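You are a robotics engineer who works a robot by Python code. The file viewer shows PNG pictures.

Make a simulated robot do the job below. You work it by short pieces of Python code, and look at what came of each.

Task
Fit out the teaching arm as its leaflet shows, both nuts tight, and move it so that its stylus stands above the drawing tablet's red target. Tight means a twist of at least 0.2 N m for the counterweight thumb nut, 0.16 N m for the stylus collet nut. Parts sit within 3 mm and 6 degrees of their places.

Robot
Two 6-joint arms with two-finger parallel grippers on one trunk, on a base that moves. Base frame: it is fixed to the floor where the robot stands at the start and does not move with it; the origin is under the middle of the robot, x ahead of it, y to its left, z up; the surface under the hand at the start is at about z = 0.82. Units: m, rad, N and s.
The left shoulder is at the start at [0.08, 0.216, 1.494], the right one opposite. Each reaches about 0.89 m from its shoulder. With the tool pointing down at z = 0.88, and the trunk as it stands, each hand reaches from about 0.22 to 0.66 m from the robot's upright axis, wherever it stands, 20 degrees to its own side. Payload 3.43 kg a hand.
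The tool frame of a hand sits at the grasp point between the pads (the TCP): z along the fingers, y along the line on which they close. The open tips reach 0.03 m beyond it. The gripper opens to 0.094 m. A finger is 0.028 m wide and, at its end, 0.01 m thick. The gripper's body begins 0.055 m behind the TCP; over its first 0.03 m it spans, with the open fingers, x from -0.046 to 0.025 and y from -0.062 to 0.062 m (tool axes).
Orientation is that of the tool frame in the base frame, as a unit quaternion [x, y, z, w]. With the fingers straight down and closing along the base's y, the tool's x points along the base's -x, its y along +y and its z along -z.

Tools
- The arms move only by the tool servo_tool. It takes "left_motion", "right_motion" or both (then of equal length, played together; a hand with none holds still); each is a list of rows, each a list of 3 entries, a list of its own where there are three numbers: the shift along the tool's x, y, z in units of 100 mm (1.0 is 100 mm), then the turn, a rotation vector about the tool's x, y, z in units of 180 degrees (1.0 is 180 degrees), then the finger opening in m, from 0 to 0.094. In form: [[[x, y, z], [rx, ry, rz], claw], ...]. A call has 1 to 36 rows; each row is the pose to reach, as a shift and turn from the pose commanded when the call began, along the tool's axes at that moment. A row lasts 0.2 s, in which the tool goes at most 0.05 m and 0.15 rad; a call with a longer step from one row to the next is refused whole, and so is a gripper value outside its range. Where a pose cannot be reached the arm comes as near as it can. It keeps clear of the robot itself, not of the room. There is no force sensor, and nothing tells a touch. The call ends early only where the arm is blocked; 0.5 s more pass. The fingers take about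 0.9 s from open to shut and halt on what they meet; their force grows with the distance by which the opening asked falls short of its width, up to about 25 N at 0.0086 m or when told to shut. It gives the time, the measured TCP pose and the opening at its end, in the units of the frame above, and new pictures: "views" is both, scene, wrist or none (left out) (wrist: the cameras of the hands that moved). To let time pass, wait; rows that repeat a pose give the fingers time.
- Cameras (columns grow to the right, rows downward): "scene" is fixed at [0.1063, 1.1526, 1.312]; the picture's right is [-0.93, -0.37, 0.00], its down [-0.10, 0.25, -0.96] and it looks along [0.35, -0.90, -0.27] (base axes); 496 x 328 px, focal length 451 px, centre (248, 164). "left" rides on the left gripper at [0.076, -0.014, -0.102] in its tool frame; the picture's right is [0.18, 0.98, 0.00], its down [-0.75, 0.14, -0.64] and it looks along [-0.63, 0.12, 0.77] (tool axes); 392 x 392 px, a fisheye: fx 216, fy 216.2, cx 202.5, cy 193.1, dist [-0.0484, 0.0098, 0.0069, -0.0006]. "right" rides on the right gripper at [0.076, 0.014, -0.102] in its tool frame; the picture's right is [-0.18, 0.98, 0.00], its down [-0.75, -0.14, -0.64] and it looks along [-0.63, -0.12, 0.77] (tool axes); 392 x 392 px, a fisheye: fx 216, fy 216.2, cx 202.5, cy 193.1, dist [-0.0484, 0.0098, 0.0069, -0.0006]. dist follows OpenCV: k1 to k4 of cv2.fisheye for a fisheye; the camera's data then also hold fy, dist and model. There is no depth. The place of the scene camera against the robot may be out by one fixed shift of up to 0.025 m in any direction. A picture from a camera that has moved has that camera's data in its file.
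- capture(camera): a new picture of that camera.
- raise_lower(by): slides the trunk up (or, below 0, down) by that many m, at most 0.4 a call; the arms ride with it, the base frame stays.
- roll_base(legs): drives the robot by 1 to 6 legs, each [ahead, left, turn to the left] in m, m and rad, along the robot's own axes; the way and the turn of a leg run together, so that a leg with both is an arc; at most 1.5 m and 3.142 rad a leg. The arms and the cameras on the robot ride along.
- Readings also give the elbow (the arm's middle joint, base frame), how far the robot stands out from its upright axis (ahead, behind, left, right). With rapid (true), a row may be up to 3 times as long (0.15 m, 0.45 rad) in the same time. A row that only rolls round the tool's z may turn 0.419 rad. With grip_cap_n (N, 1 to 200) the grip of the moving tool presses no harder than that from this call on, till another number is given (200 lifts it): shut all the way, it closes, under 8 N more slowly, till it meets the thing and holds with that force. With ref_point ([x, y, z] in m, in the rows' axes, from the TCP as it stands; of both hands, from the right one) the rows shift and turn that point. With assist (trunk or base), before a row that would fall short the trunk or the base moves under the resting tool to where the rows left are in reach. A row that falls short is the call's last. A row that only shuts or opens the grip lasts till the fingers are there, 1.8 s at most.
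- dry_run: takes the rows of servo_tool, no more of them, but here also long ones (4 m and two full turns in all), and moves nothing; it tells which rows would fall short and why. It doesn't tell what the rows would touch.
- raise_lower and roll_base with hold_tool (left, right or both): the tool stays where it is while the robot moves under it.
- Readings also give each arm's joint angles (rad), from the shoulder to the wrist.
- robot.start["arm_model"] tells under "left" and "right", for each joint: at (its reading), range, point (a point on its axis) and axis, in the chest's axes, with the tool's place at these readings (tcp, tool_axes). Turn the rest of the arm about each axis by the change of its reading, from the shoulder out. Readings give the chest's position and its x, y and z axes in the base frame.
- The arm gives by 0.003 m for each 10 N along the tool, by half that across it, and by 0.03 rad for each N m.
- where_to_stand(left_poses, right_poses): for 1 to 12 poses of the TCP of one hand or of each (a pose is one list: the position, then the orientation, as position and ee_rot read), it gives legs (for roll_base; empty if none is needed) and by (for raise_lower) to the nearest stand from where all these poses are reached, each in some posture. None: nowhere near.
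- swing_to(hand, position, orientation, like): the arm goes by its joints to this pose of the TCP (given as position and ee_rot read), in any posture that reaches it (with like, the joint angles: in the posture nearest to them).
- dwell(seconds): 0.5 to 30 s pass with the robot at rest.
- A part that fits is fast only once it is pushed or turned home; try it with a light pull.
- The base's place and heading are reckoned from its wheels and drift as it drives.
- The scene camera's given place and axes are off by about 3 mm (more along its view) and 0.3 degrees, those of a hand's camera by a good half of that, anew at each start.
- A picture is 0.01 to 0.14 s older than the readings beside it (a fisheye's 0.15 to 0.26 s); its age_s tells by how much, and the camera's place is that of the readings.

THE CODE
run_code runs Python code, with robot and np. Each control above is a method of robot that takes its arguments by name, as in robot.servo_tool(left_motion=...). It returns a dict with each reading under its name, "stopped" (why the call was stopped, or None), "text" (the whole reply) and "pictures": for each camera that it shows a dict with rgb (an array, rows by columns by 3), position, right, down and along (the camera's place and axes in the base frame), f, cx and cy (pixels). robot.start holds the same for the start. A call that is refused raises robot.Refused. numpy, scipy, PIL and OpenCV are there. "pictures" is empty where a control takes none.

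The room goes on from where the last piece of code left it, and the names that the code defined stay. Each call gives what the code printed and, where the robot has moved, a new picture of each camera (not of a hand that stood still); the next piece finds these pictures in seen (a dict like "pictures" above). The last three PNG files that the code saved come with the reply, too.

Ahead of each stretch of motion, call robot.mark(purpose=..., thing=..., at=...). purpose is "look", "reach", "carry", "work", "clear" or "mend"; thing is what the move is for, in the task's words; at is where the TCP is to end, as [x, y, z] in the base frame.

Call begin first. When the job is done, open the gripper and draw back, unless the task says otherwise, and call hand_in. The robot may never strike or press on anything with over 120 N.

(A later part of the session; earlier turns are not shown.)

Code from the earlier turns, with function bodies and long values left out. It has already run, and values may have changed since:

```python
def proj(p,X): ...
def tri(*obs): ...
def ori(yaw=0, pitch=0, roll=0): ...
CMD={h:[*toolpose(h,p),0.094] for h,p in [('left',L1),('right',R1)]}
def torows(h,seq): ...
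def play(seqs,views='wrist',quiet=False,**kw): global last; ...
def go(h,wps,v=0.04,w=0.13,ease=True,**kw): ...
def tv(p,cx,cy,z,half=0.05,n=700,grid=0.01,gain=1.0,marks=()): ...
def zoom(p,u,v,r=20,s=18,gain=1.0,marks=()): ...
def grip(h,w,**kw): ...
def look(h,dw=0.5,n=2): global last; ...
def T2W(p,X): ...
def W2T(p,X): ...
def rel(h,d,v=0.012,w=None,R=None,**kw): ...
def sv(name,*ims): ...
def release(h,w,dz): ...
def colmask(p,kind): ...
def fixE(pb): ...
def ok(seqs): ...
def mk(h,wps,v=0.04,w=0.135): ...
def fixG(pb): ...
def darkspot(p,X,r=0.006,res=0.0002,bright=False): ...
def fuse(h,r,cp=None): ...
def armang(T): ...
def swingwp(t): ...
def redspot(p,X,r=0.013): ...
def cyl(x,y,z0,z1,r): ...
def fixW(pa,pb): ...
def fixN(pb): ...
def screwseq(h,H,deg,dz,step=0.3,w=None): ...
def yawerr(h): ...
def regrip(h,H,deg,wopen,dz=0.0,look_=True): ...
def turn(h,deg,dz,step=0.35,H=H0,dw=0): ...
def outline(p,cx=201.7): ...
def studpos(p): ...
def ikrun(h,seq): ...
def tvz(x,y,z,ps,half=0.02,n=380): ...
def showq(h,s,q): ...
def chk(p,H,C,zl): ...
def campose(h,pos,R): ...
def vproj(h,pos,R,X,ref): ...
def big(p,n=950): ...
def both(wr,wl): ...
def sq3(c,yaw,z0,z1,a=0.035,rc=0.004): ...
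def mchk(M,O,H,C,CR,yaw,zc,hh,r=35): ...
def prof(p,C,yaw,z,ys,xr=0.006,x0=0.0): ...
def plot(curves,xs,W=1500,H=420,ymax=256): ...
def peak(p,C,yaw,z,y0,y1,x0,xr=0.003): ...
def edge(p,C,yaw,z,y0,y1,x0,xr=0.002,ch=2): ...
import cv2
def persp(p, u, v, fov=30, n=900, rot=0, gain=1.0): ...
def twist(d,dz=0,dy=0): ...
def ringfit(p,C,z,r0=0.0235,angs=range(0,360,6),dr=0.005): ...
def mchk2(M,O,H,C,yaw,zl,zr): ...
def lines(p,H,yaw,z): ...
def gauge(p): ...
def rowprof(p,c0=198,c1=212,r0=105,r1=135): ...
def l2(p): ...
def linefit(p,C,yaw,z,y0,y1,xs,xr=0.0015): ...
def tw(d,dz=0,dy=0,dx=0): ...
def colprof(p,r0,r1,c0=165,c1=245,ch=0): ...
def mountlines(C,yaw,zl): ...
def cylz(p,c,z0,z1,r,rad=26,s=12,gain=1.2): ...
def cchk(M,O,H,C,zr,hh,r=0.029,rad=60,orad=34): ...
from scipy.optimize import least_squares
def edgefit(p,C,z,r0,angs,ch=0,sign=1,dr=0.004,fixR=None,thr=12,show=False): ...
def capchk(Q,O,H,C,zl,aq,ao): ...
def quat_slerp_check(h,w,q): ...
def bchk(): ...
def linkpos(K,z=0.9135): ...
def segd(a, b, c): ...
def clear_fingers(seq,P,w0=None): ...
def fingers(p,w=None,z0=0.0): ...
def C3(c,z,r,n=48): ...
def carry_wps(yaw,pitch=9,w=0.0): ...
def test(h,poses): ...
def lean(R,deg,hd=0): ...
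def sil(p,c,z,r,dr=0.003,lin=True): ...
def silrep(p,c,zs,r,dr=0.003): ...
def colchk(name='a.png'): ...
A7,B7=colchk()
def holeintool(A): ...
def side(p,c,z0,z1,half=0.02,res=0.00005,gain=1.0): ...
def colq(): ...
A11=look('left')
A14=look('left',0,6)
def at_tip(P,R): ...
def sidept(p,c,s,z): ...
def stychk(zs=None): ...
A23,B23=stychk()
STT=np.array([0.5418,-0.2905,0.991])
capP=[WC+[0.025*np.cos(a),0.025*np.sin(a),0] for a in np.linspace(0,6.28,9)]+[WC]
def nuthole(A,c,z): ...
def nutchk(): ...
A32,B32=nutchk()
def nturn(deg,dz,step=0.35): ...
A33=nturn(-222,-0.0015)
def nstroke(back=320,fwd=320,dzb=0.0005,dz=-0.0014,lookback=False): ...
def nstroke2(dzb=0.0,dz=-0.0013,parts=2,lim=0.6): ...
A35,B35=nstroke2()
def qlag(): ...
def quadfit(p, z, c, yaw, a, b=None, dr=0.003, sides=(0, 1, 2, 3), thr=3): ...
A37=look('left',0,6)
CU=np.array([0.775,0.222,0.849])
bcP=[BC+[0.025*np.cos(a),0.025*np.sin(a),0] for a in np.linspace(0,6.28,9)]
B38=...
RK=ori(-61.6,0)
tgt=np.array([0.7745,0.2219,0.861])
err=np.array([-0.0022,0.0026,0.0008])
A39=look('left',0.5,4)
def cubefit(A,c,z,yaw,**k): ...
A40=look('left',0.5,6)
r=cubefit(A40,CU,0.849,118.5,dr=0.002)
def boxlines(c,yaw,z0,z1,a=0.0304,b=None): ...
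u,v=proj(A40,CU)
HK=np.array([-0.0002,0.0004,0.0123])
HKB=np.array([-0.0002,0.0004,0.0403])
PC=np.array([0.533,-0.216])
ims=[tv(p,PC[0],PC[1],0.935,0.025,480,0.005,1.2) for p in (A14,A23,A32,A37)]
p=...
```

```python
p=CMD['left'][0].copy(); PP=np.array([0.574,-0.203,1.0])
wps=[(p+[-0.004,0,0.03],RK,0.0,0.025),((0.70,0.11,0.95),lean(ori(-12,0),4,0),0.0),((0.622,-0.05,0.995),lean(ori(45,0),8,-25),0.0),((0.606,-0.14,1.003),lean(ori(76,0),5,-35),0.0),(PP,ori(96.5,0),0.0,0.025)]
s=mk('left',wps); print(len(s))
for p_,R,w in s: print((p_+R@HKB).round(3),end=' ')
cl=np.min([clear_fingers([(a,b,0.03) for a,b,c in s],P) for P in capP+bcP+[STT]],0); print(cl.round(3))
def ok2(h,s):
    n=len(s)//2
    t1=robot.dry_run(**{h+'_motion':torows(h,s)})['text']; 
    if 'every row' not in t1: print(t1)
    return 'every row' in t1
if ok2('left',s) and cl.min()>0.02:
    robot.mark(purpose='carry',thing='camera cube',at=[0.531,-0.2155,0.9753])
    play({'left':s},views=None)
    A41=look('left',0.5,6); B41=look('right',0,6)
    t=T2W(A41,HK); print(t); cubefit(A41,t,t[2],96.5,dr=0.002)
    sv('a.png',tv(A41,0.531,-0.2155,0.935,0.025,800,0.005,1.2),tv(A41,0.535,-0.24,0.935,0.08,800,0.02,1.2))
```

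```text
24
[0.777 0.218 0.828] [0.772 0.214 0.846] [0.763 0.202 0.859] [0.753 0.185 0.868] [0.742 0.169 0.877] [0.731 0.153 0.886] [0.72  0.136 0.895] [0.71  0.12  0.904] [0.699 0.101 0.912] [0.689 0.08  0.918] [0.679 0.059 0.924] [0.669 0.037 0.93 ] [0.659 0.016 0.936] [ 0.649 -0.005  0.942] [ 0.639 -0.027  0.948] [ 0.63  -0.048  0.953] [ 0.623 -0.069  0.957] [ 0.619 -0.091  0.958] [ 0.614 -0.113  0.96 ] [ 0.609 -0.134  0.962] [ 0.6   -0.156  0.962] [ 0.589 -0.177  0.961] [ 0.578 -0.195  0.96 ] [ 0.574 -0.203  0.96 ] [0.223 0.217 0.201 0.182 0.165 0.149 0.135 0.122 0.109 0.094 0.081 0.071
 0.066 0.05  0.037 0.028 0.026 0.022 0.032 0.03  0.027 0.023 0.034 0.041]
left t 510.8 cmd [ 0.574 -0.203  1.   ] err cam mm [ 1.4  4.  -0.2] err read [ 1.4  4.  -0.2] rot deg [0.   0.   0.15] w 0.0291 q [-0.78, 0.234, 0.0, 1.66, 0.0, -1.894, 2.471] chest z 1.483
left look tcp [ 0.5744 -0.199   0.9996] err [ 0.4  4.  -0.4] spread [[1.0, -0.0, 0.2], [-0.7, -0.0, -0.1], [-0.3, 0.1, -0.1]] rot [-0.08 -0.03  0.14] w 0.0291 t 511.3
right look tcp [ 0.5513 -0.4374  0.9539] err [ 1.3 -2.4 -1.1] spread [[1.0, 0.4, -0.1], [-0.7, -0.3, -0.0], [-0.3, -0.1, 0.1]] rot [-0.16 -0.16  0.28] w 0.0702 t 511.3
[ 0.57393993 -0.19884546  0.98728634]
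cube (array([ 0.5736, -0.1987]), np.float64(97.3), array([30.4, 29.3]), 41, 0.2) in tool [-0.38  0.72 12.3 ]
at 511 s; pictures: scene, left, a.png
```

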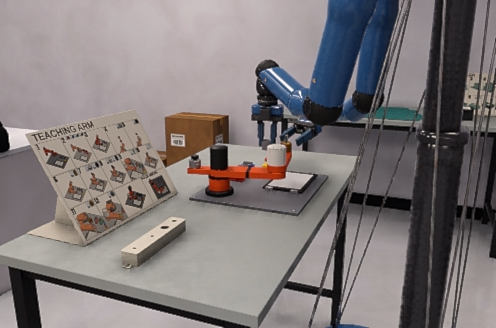

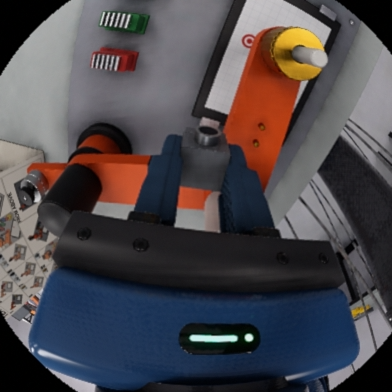

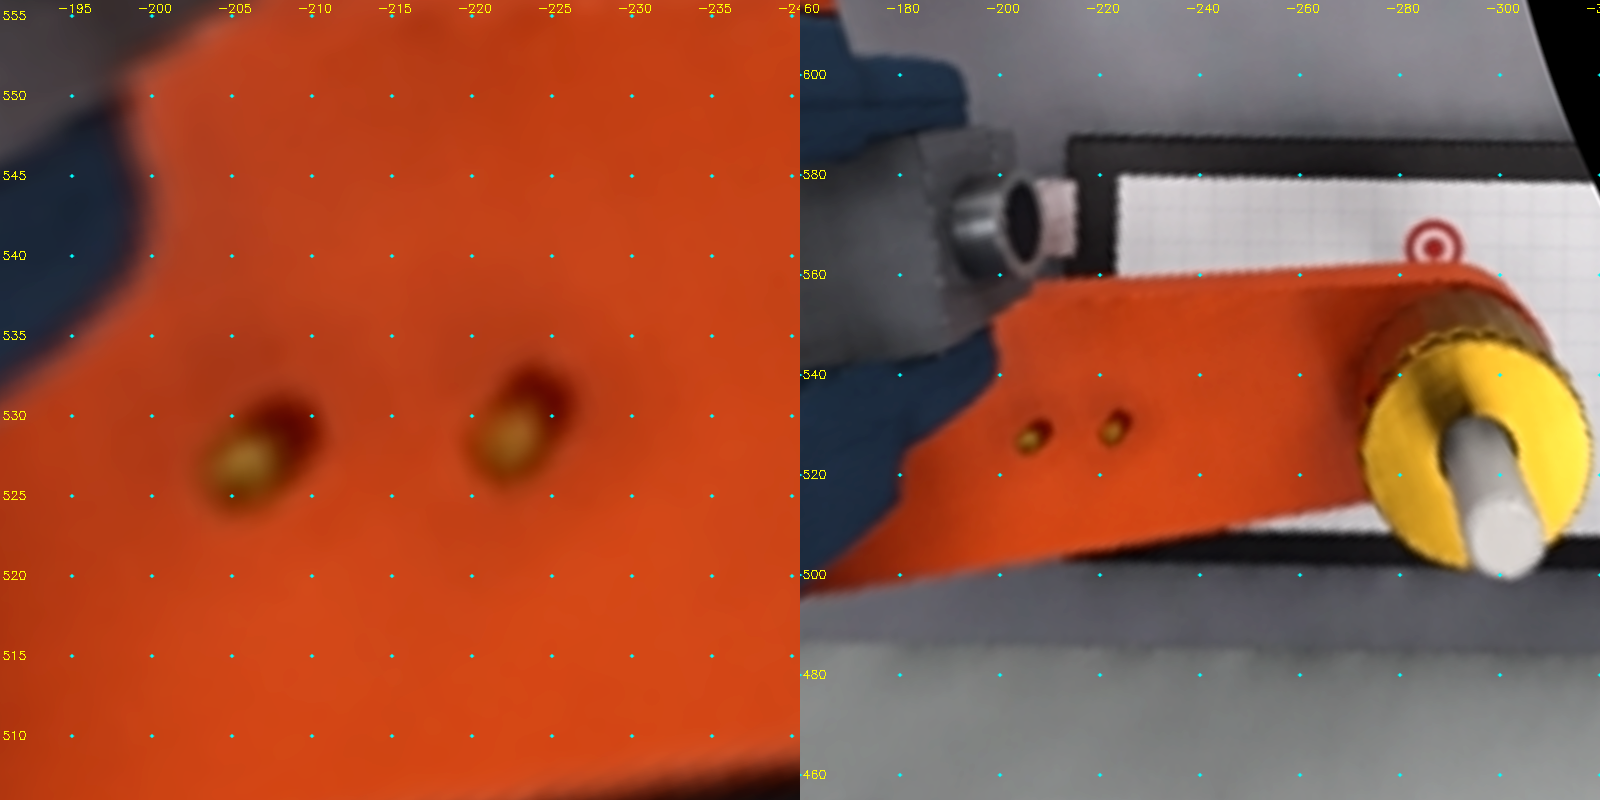

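```python
def pinfit(p,c,z=0.9378,half=0.007):
    im=tv(p,c[0],c[1],z,half,140,0,1.0).astype(float); res=2*half/140
    ring=np.ones((140,140),bool); ring[12:-12,12:-12]=False; bg=np.median(im[ring],0)
    d=np.clip((bg[0]-im[...,0])/bg[0],0,None)+np.clip((im[...,1]/im[...,0]-bg[1]/bg[0]),0,None)*0.8
    m=d>0.2; n,lab=cv2.connectedComponents(m.astype(np.uint8)); k=np.argmax([(lab==i).sum() for i in range(1,n)])+1
    m=lab==k; cs,_=cv2.findContours(m.astype(np.uint8),cv2.RETR_EXTERNAL,cv2.CHAIN_APPROX_NONE); mm=np.zeros((140,140),np.uint8); cv2.fillPoly(mm,[cv2.convexHull(cs[0])],1)
    ii,jj=np.nonzero(mm); return np.array([c[0]+half-(ii.mean()+.5)*res,c[1]+half-(jj.mean()+.5)*res])
for nm,p,c1,c2 in [(n,q,(0.5307,-0.2075),(0.5329,-0.2236)) for n,q in (('A14',A14),('A11',A11),('A23',A23),('A32',A32),('A37',A37))]+[('A41',A41,(0.5288,-0.208),(0.5306,-0.224))]:
    a,b=pinfit(p,c1),pinfit(p,c2); d=b-a; print(nm,a.round(4),b.round(4),((a+b)/2).round(4),round(np.degrees(np.arctan2(d[1],d[0])),1),round(np.linalg.norm(d)*1e3,1))
def nutfit(p,c=(0.538,-0.2895),z=0.9675,angs=range(0,360,6)):
    return edgefit(p,c,z,0.0178,angs,[0,1,-0.5],-1,0.003,thr=10)
print(nutfit(A41))
silrep(B41,(0.538,-0.2895),(0.94,0.945,0.95),0.0192); silrep(B41,(0.538,-0.2895),(0.865,0.87,0.875),0.005)
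nf=nutfit(A41)[0]
sv('a.png',tv(A41,nf[0],nf[1],0.9675,0.025,700,0.005,1.0,[(nf[0],nf[1],0.0178)]),side(B41,(0.54,-0.2155),0.92,1.02,0.06,0.000143,1.2))
```

```text
A14 [ 0.5303 -0.2078] [ 0.5325 -0.2239] [ 0.5314 -0.2158] -82.3 16.2
A11 [ 0.5298 -0.207 ] [ 0.5317 -0.2231] [ 0.5308 -0.215 ] -83.0 16.2
A23 [ 0.5308 -0.2074] [ 0.5328 -0.2231] [ 0.5318 -0.2153] -82.9 15.8
A32 [ 0.5304 -0.2075] [ 0.5326 -0.2237] [ 0.5315 -0.2156] -82.4 16.3
A37 [ 0.5297 -0.2073] [ 0.5313 -0.2232] [ 0.5305 -0.2152] -84.3 16.0
A41 [ 0.5289 -0.2079] [ 0.5306 -0.2241] [ 0.5298 -0.216 ] -83.9 16.4
(array([ 0.5381, -0.2906]), np.float64(0.0181), 57, 0.11)
  z 0.940 off -0.24 r 19.23 q 30
  z 0.945 off -0.16 r 19.34 q 24
  z 0.950 off -0.25 r 19.48 q 37
  e [ 1.    -0.015]
  z 0.865 off -0.20 r 4.54 q 23
  z 0.870 off -0.43 r 4.60 q 21
  z 0.875 off -0.45 r 4.55 q 21
  e [ 1.    -0.015]
at 511 s; pictures: a.png
```

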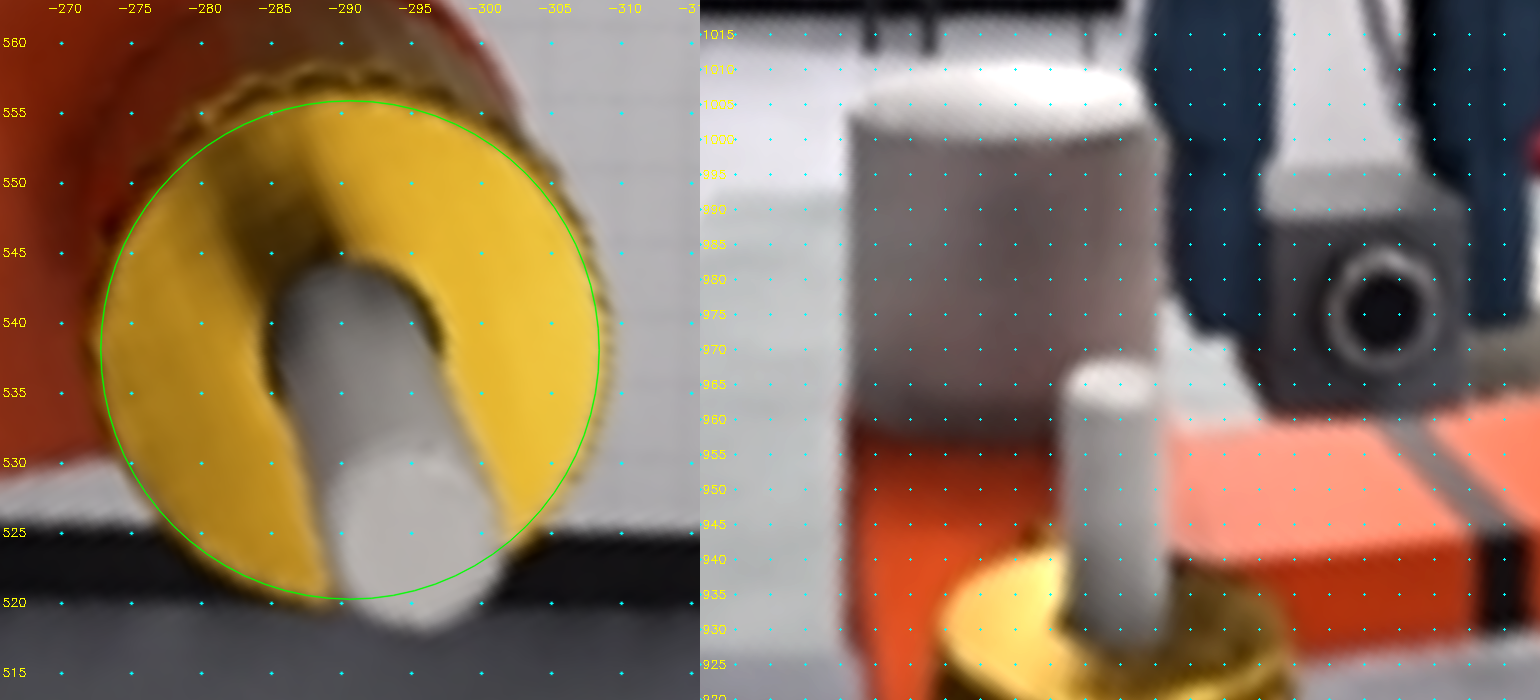

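```python
PCEN=np.array([0.5298,-0.2160]); NUT0=np.array([0.5381,-0.2906]); RQ=ori(96.0,0)
HK=np.array([-0.0002,0.0005,0.0123]); HKB=np.array([-0.0002,0.0005,0.0403])
tgt=np.r_[PCEN,0.9452]-RQ@HKB; err=np.array([-0.0005,0.003,0.0005])
go('left',[(tgt-err+[0.003,0.001,0.009],RQ,0.0,0.02),(tgt-err,RQ,0.0,0.005)],views=None,quiet=True)
def cubechk():
    A=look('left',0.5,4); B=look('right',0,4); b=T2W(A,HKB); nf=nutfit(A,NUT0); pc=PCEN+(nf[0]-NUT0)
    print('cube bottom',b.round(4),'nut',nf,'cube-pins mm',((b[:2]-pc)*1e3).round(2),'cube-pins (FK only)',((b[:2]-PCEN)*1e3).round(2))
    sv('a.png',tv(A,0.533,-0.245,0.935,0.07,700,0.01,1.2),side(B,PCEN,0.92,1.0,0.04,0.000115,1.3))
    return A,B
A42,B42=cubechk()
```

```text
left look tcp [ 0.53   -0.217   0.9862] err [-0.8  2.2  1.2] spread [[0.3, 0.2, -0.8], [-0.8, -0.6, -0.2], [0.5, 0.5, 1.0]] rot [-0.01 -0.14  0.13] w 0.0291 t 513.2
right look tcp [ 0.5513 -0.4373  0.9539] err [ 1.3 -2.3 -1.1] spread [[1.0, 0.4, -0.1], [-0.7, -0.4, -0.1], [-0.3, -0.0, 0.2]] rot [-0.17 -0.15  0.24] w 0.0702 t 513.2
cube bottom [ 0.5296 -0.2168  0.9459] nut (array([ 0.5387, -0.29  ]), np.float64(0.0179), 58, 0.13) cube-pins mm [-0.8  -1.44] cube-pins (FK only) [-0.2  -0.84]
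at 513 s; pictures: scene, left, a.png
```

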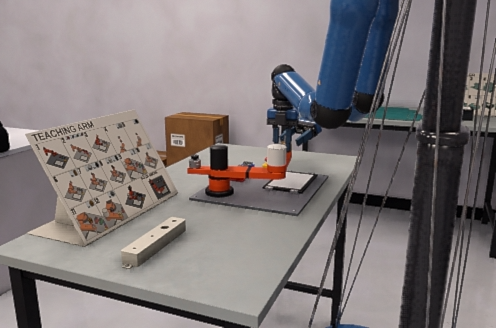

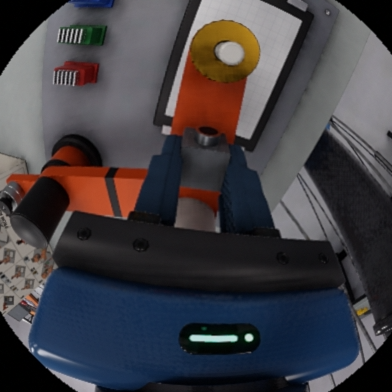

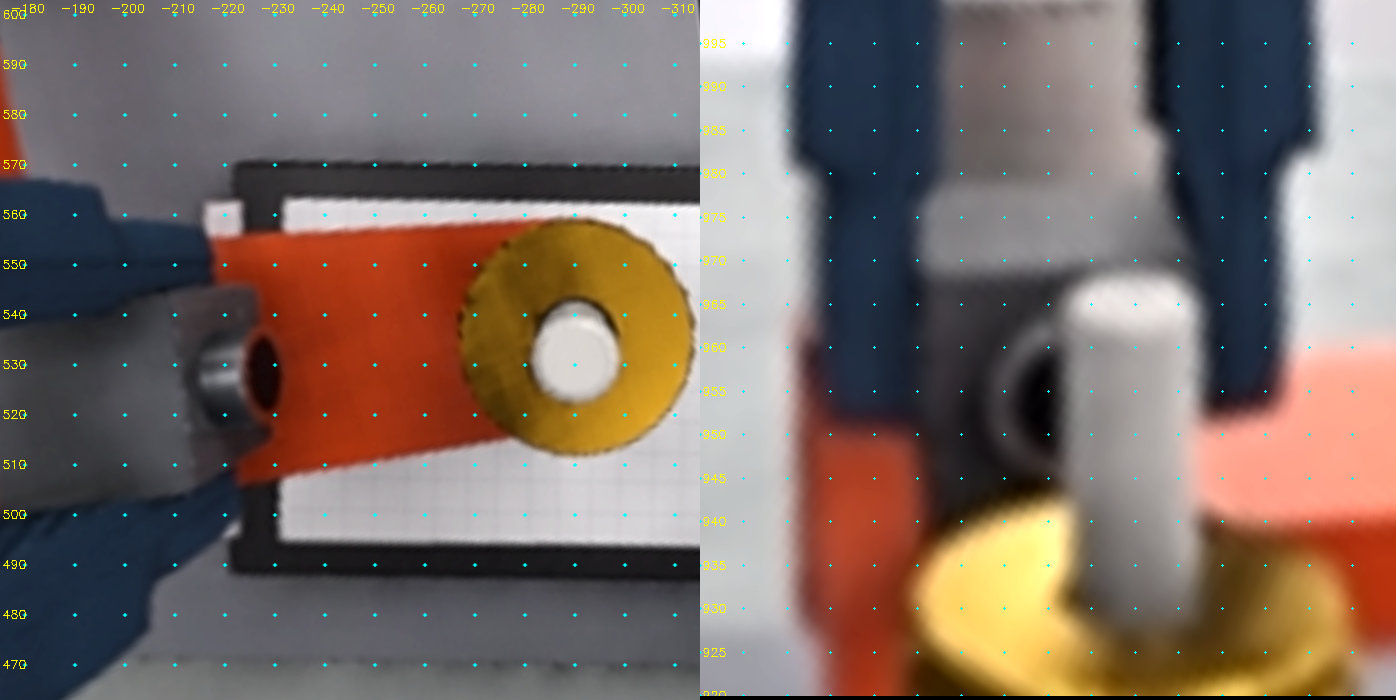

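```python
p=CMD['left'][0].copy(); d=np.array([0.0005,0.0011,0])
play({'left':[(p+d+[0,0,-0.0008],RQ,0.0),(p+d+[0,0,-0.0025],RQ,0.0),(p+d+[0,0,-0.0045],RQ,0.0),(p+d+[0,0,-0.006],RQ,0.0),(p+d+[0,0,-0.007],RQ,0.0)]},views=None,quiet=True)
A43,B43=cubechk()
```

```text
left look tcp [ 0.5303 -0.2168  0.9829] err [-1.   1.2  4.9] spread [[-0.4, 0.1, -0.2], [-0.6, -0.7, 0.3], [1.1, 0.6, -0.0]] rot [-0.01 -0.18  0.09] w 0.0291 t 514.8
right look tcp [ 0.551  -0.4372  0.9543] err [ 1.  -2.2 -0.7] spread [[0.9, 0.5, -0.3], [-0.4, -0.5, 0.3], [-0.5, -0.0, -0.1]] rot [-0.19 -0.21  0.3 ] w 0.0702 t 514.8
cube bottom [ 0.5299 -0.2167  0.9426] nut (array([ 0.5385, -0.2907]), np.float64(0.018), 54, 0.15) cube-pins mm [-0.26 -0.61] cube-pins (FK only) [ 0.14 -0.71]
at 515 s; pictures: scene, left, a.png
```

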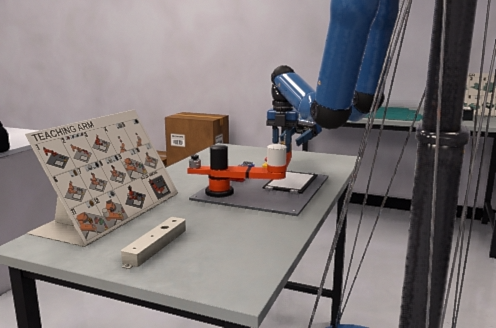

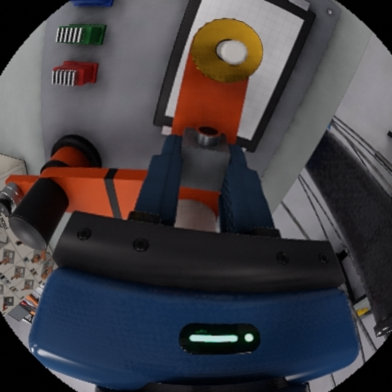

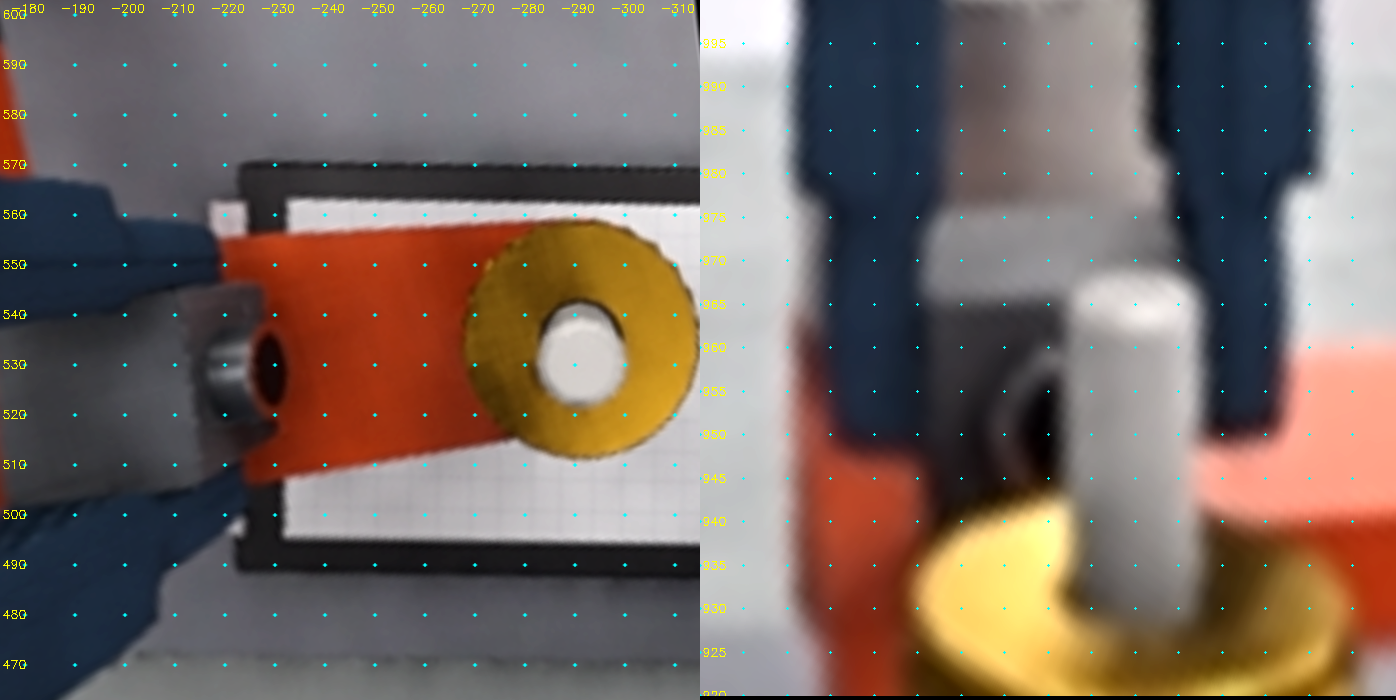

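```python
p=CMD['left'][0].copy()
play({'left':[(p+[0,0.0002,0.002],RQ,0.0),(p+[0,0.0006,0.0024],RQ,0.0),(p+[0,0.0011,0.0024],RQ,0.0)]},views=None,quiet=True)
A44,B44=cubechk()
```

```text
left look tcp [ 0.5299 -0.2159  0.982 ] err [-1.4  1.1  1.6] spread [[0.2, 0.1, -0.0], [-0.7, 0.3, -0.4], [0.5, -0.3, 0.4]] rot [-0.01 -0.14  0.13] w 0.0291 t 516.1
right look tcp [ 0.5512 -0.4373  0.954 ] err [ 1.2 -2.3 -1. ] spread [[1.1, 0.4, -0.1], [-0.7, -0.4, 0.0], [-0.4, -0.1, 0.1]] rot [-0.19 -0.16  0.26] w 0.0702 t 516.1
cube bottom [ 0.5295 -0.2157  0.9417] nut (array([ 0.5385, -0.2911]), np.float64(0.0179), 59, 0.14) cube-pins mm [-0.72  0.77] cube-pins (FK only) [-0.32  0.27]
at 516 s; pictures: scene, a.png
```

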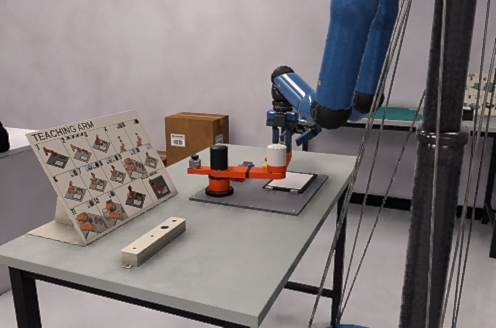

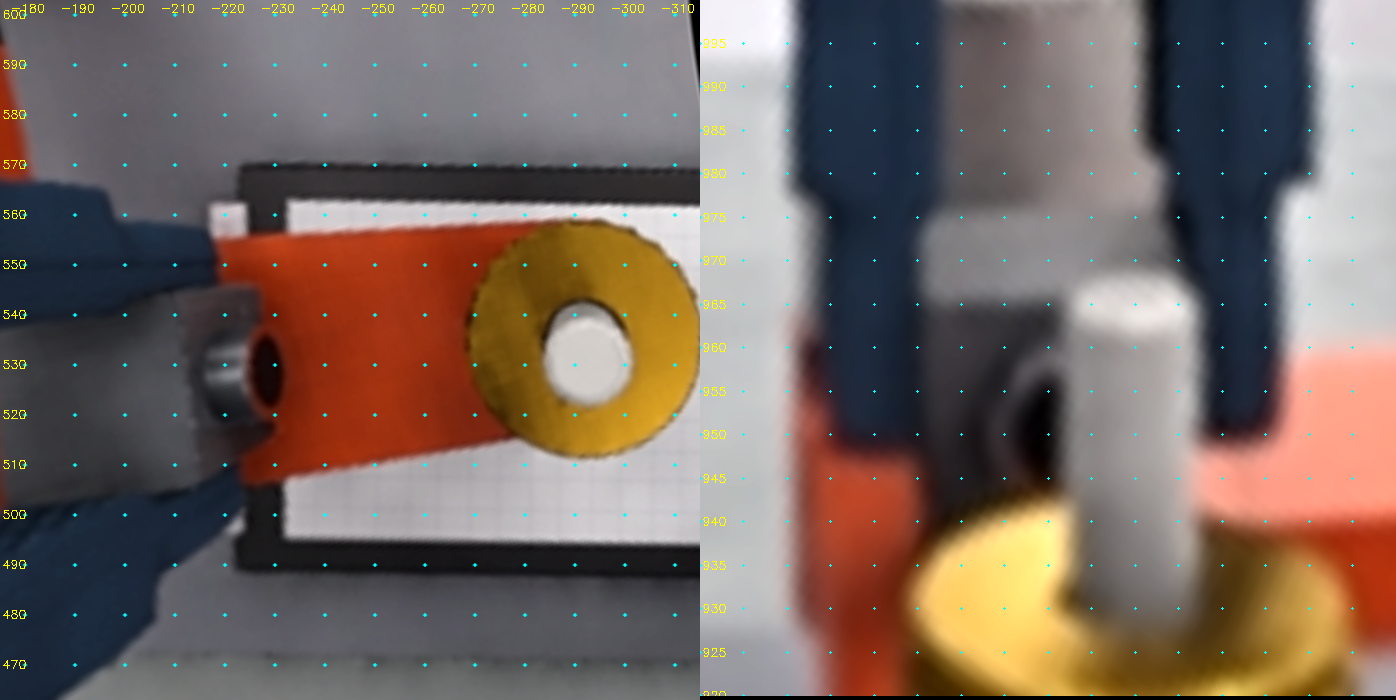

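```python
p=CMD['left'][0].copy()
play({'left':[(p+[0.0004,0,-0.0008],RQ,0.0),(p+[0.0004,0,-0.0017],RQ,0.0),(p+[0.0004,0,-0.0025],RQ,0.0)]},views=None,quiet=True)
A45,B45=cubechk()
```

```text
left look tcp [ 0.5299 -0.2147  0.9793] err [-1.8  2.2  1.4] spread [[-0.5, 0.8, -0.3], [0.1, -0.5, 0.4], [0.4, -0.3, -0.1]] rot [-0.09 -0.17  0.13] w 0.0291 t 517.6
right look tcp [ 0.5513 -0.4373  0.954 ] err [ 1.3 -2.3 -1. ] spread [[1.0, 0.4, -0.1], [-0.7, -0.4, 0.0], [-0.3, -0.1, 0.1]] rot [-0.18 -0.16  0.26] w 0.0702 t 517.6
cube bottom [ 0.5295 -0.2147  0.939 ] nut (array([ 0.5385, -0.2905]), np.float64(0.018), 60, 0.14) cube-pins mm [-0.71  1.25] cube-pins (FK only) [-0.31  1.35]
at 518 s; pictures: scene, a.png
```

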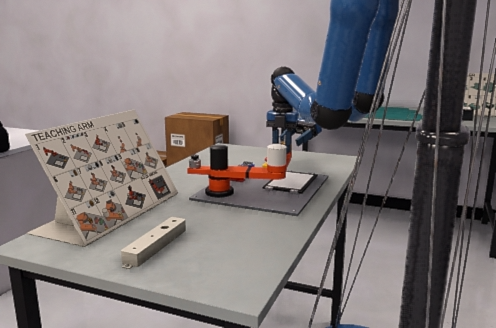

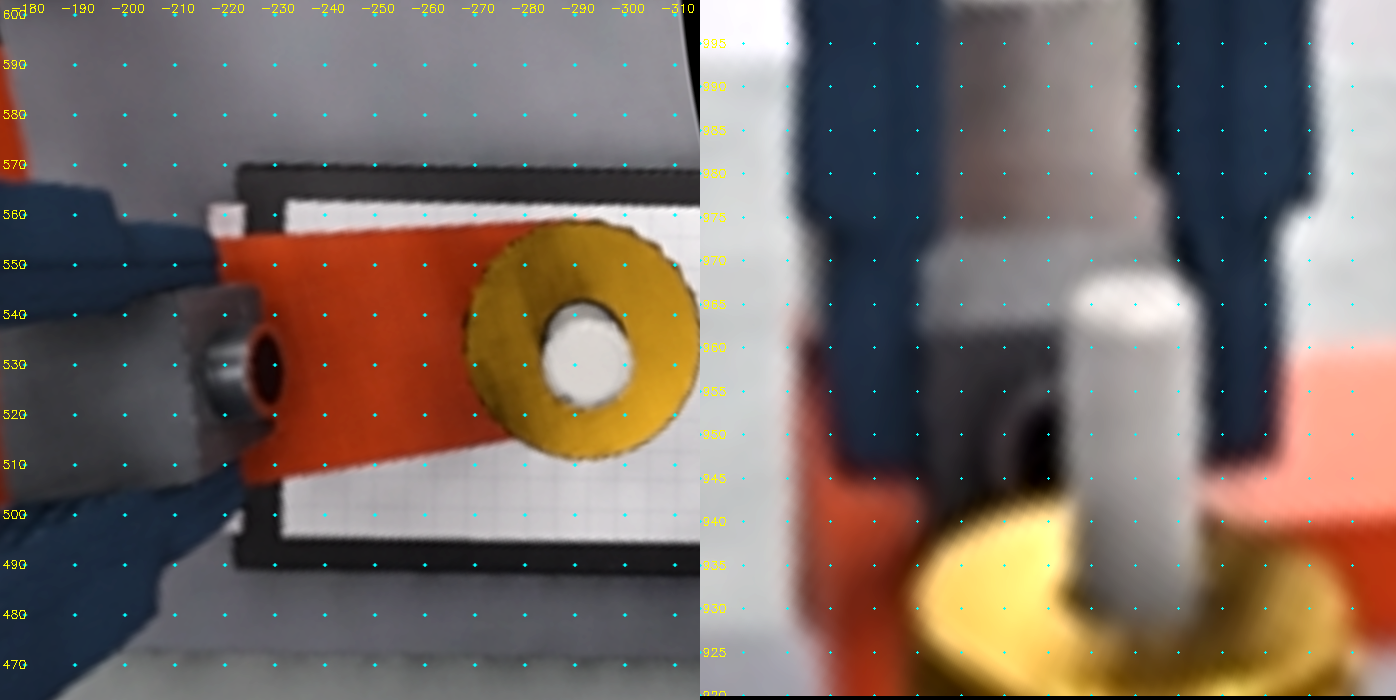

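```python
robot.mark(purpose='work',thing='camera cube',at=[0.53,-0.2152,0.9753])
rel('left',[0.0002,-0.0003,-0.0105],v=0.003)
A46,B46=cubechk(); t=T2W(A46,HK); cubefit(A46,t,t[2],96.2,dr=0.002)
```

```text
left look tcp [ 0.5315 -0.2154  0.9752] err [-0.4  1.9  7.8] spread [[-0.0, 1.1, -0.1], [-1.1, -1.1, -0.7], [1.1, -0.0, 0.8]] rot [-0.04 -0.01  0.2 ] w 0.0289 t 519.3
right look tcp [ 0.5512 -0.4368  0.9543] err [ 1.2 -1.8 -0.7] spread [[0.6, 1.7, -0.4], [-0.2, -1.5, -0.3], [-0.4, -0.1, 0.6]] rot [-0.18 -0.19  0.28] w 0.0702 t 519.3
cube bottom [ 0.531  -0.2153  0.9349] nut (array([ 0.5402, -0.2909]), np.float64(0.018), 57, 0.12) cube-pins mm [-0.88  1.03] cube-pins (FK only) [1.22 0.73]
cube (array([ 0.5306, -0.215 ]), np.float64(95.8), array([30.9, 29. ]), 42, 0.17) in tool [-0.5   0.88 12.3 ]
at 519 s; pictures: scene, left, a.png
```

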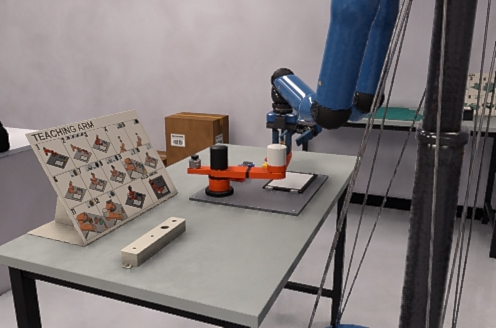

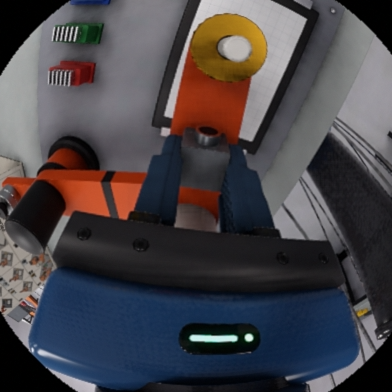

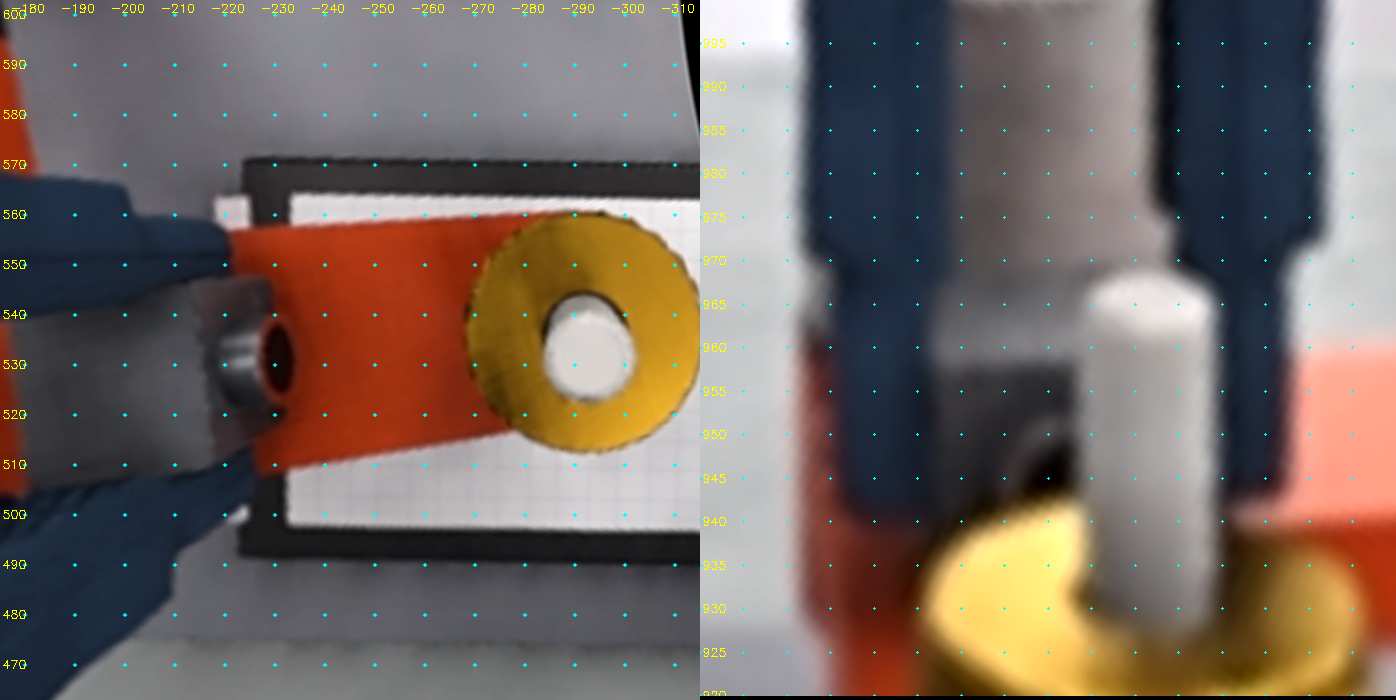

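```python
def redspot(p,c=(0.548,-0.2953),z=0.84,half=0.012):
    im=tv(p,c[0],c[1],z,half,120,0,1.0).astype(float); res=2*half/120
    d=(im[...,0]-im[...,1])/(im[...,0]+im[...,1]+1)
    xs=c[0]+half-(np.arange(120)+.5)*res; ys=c[1]+half-(np.arange(120)+.5)*res; X,Y=np.meshgrid(xs,ys,indexing='ij')
    def f(x):
        r=np.hypot(X-x[0],Y-x[1]); m=x[2]*np.exp(-((r-x[3])/0.002)**2)+x[4]*np.exp(-(r/0.003)**2)+x[5]; return ((m-d)*(np.hypot(X-c[0],Y-c[1])<0.0115)).ravel()
    r=least_squares(f,[c[0],c[1],0.3,0.008,0.3,0.0],loss='soft_l1',f_scale=0.03,x_scale=[1e-3,1e-3,.1,1e-3,.1,.1]); return r.x[:2],r.x[3]
obs=[]
for nm,p in (('A33',A33),('A35',A35),('A37',A37),('A14',A14),('A7',A7),('A41',A41),('B38',B38),('B41',B41),('B46',B46)):
    c,r=redspot(p); print(nm,p['position'].round(3),c.round(4),round(r,4)); obs.append((p,)+tuple(proj(p,np.r_[c,0.84])))
print(tri(*obs)); print(tri(*obs[:6]))
sv('a.png',*[tv(p,0.546,-0.294,0.84,0.03,480,0.005,1.0) for p in (A33,A35,A37,A41)])
sv('b.png',side(B46,(0.5475,-0.2953),0.825,0.905,0.025,0.0001,0.95))
```

```text
A33 [ 0.61  -0.32   1.083] [ 0.5483 -0.2951] 0.0075
A35 [ 0.612 -0.32   1.082] [ 0.5488 -0.2948] 0.0075
A37 [ 0.612 -0.265  1.08 ] [ 0.5484 -0.2941] 0.0075
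A14 [ 0.612 -0.23   1.063] [ 0.5482 -0.2942] 0.0075
A7 [ 0.613 -0.229  1.116] [ 0.5483 -0.2942] 0.0077
A41 [ 0.596 -0.271  1.101] [ 0.5472 -0.2958] 0.0077
B38 [ 0.535 -0.501  1.065] [ 0.5471 -0.2952] 0.0071
B41 [ 0.535 -0.502  1.065] [ 0.547  -0.2953] 0.0071
B46 [ 0.535 -0.501  1.065] [ 0.5477 -0.2951] 0.0071
(array([ 0.5477, -0.2947,  0.8391]), [0.0004, 0.0008, 0.0006, 0.0003, 0.0004, 0.0014, 0.0007, 0.0007, 0.0003])
(array([ 0.5476, -0.2949,  0.8375]), [0.0001, 0.0007, 0.0005, 0.0001, 0.0002, 0.0014])
at 519 s; pictures: a.png, b.png
```

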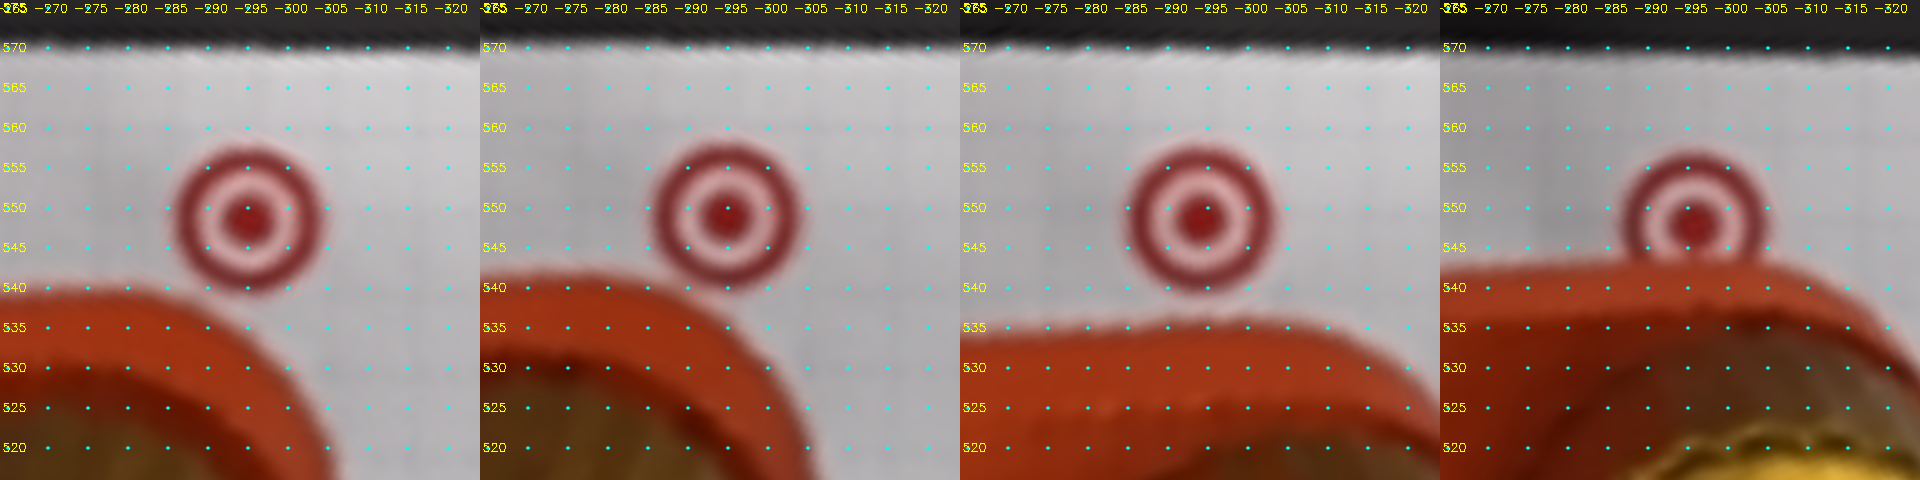

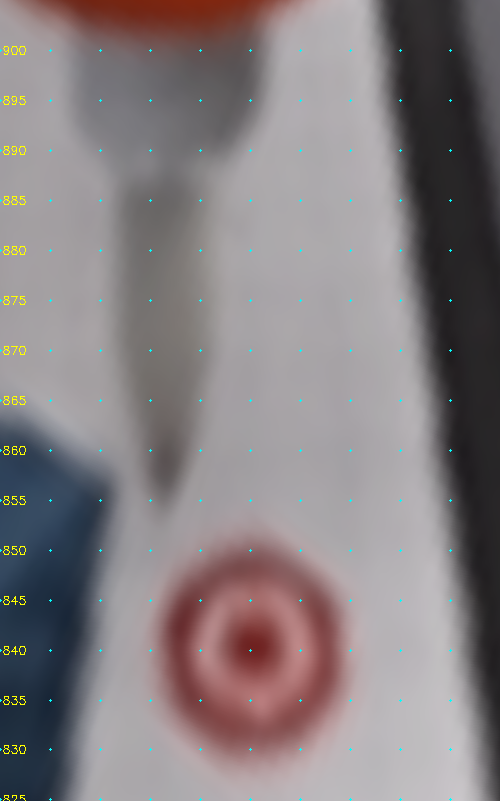

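```python
robot.mark(purpose='clear',thing='camera cube',at=[0.531,-0.2154,0.976])
p=CMD['left'][0].copy()
play({'left':[(p+[0,0,0.004],RQ,0.0),(p+[0,0,0.0065],RQ,0.0),(p+[0,0,0.0068],RQ,0.056)]},views=None,quiet=True)
grip('left',0.056)
A47=look('left',0.5,4); nf=nutfit(A47,(0.54,-0.2907)); print(nf); cubefit(A47,(0.531,-0.2153),0.963,96.5,dr=0.002)
sv('a.png',tv(A47,0.533,-0.245,0.963,0.07,700,0.01,1.2))
```

```text
left width 0.0559 t 520.8
left look tcp [ 0.53   -0.2145  0.9761] err [-1.9  2.7  1.9] spread [[-0.1, -0.3, -0.0], [-0.6, -0.1, -0.1], [0.7, 0.4, 0.1]] rot [-0.   -0.06  0.26] w 0.0559 t 521.3
(array([ 0.539 , -0.2908]), np.float64(0.0182), 58, 0.23)
cube (array([ 0.5296, -0.2146]), np.float64(96.4), array([30.8, 30.4]), 44, 0.12) in tool [ 0.03  0.46 13.14]
at 521 s; pictures: scene, left, a.png
```

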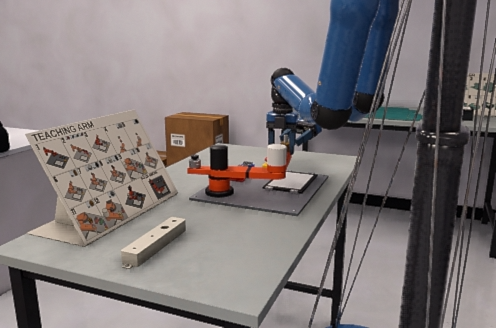

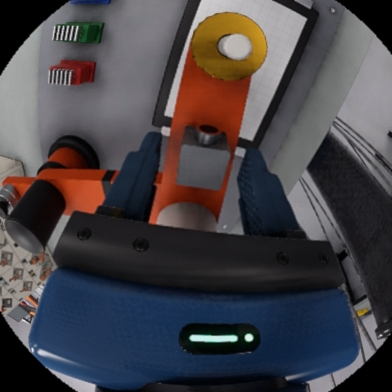

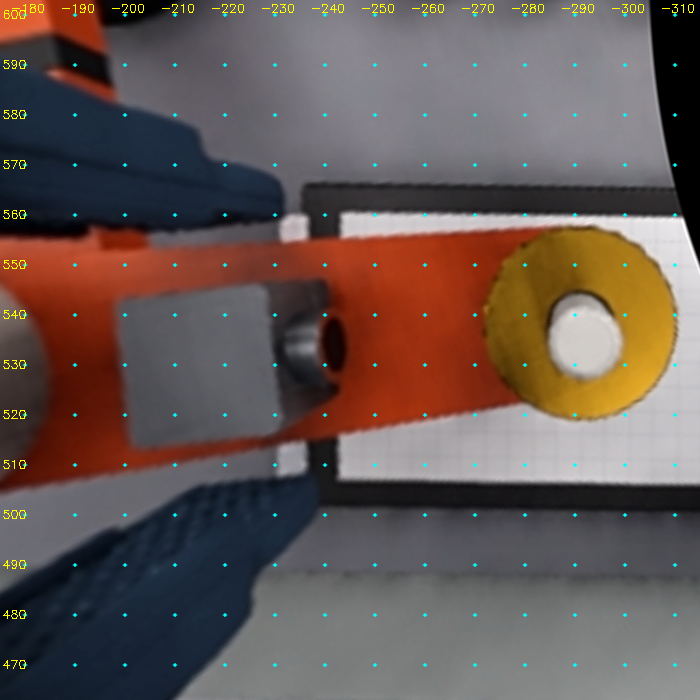

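```python
NT=np.array([0.539,-0.2908]); TG=np.array([0.5478,-0.2947])
def scara(P,SH=np.array([0.6965,-0.0933]),L1=0.18,L2=0.16):
    d=np.array(P)-SH; D=np.linalg.norm(d); a=np.arctan2(d[1],d[0])-np.arccos((L1**2+D**2-L2**2)/(2*L1*D)); E=SH+L1*np.array([np.cos(a),np.sin(a)]); f=np.array(P)-E
    return E.round(4),round(np.degrees(a),2),round(np.degrees(np.arctan2(f[1],f[0])),2)
print(scara(NT),scara(TG))
tgt=np.r_[NT,0.980]; err=np.array([-0.001,0.0025,0.001])
s=mk('left',[(tgt-err,RQ,0.056,0.025)])
if ok({'left':s}):
    robot.mark(purpose='reach',thing='brass collet nut (to move the teaching arm)',at=tgt.round(4).tolist())
    play({'left':s},views=None,quiet=True)
    A48=look('left',0.5,4); B48=look('right',0,4)
    nf=edgefit(A48,NT,0.9675,0.0178,range(0,360,6),[0,1,-0.5],-1,0.003,thr=10); print(nf,(W2T(A48,np.r_[nf[0],0.9675])*1e3).round(2))
    sv('a.png',tv(A48,NT[0],NT[1],0.9675,0.04,700,0.01,1.2,[(nf[0][0],nf[0][1],0.018)]),side(B48,TG,0.825,0.895,0.025,0.0001,1.0))
```

```text
(array([ 0.5207, -0.1319]), np.float64(-167.63), np.float64(-83.42)) (array([ 0.5218, -0.1368]), np.float64(-166.01), np.float64(-80.66))
left look tcp [ 0.5399 -0.2919  0.9801] err [-0.1  1.4  1.1] spread [[-0.1, 0.4, -0.8], [-0.7, -0.3, -0.3], [0.9, -0.1, 1.1]] rot [-0.03 -0.11  0.22] w 0.0559 t 523.2
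right look tcp [ 0.5513 -0.4374  0.9541] err [ 1.3 -2.4 -0.9] spread [[0.5, -0.1, -0.8], [-0.7, -0.2, 0.0], [0.2, 0.3, 0.8]] rot [-0.11 -0.13  0.27] w 0.0702 t 523.2
(array([ 0.5393, -0.2909]), np.float64(0.0183), 52, 0.43) [-1.11  0.53 12.59]
at 523 s; pictures: scene, left, a.png
```

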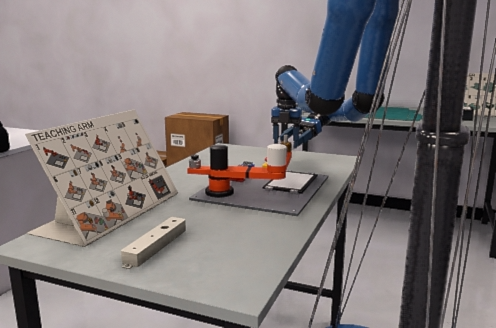

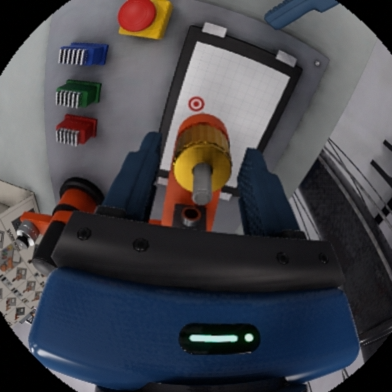

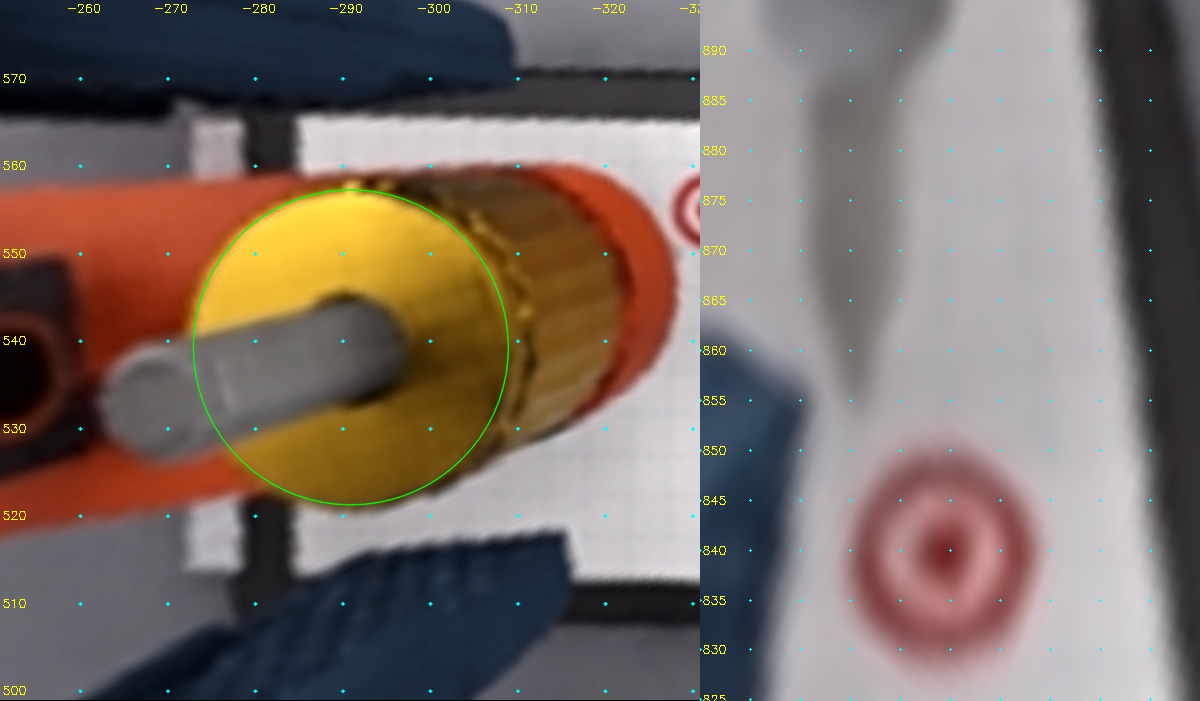

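```python
grip('left',0.0,grip_cap_n=10)
robot.mark(purpose='work',thing='teaching arm (stylus over the red target)',at=[0.5485,-0.2957,0.98])
rel('left',[0.009,-0.0038,0],v=0.003,R=ori(98.2,0))
def finchk():
    A=look('left',0.5,4); B=look('right',0,6)
    nf=edgefit(A,TG,0.9675,0.0178,range(0,360,6),[0,1,-0.5],-1,0.003,thr=10); print('nut',nf,'-target',((nf[0]-TG)*1e3).round(1))
    c,_=redspot(B); print('target in right',c.round(4)); silrep(B,c,(0.86,0.865,0.87,0.875),0.0047,0.003)
    sv('a.png',tv(A,TG[0],TG[1],0.9675,0.04,700,0.01,1.2,[(nf[0][0],nf[0][1],0.018)]),side(B,c,0.825,0.895,0.025,0.0001,1.0),tv(A,TG[0],TG[1],0.8395,0.03,700,0.005,1.0))
    return A,B
A49,B49=finchk()
```

```text
left width 0.0384 t 525.0
left look tcp [ 0.5482 -0.2951  0.9786] err [-0.8  2.  -0.4] spread [[-0.1, 0.0, -0.3], [-0.8, 0.4, -0.8], [1.0, -0.4, 1.0]] rot [-0.28 -0.    0.47] w 0.0384 t 526.8
right look tcp [ 0.5514 -0.4376  0.9537] err [ 1.4 -2.6 -1.3] spread [[0.5, -0.1, -0.5], [-0.8, -0.1, -0.6], [0.3, 0.2, 1.1]] rot [-0.11 -0.13  0.27] w 0.0702 t 526.8
nut (array([ 0.5481, -0.2941]), np.float64(0.0182), 53, 0.27) -target [0.3 0.6]
target in right [ 0.547  -0.2951]
  z 0.860 off 0.14 r 2.83 q 28
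  z 0.865 off 0.06 r 4.34 q 21
  z 0.870 off -0.16 r 4.73 q 21
  z 0.875 off -0.00 r 4.87 q 25
  e [ 0.998 -0.058]
at 527 s; pictures: scene, left, a.png
```

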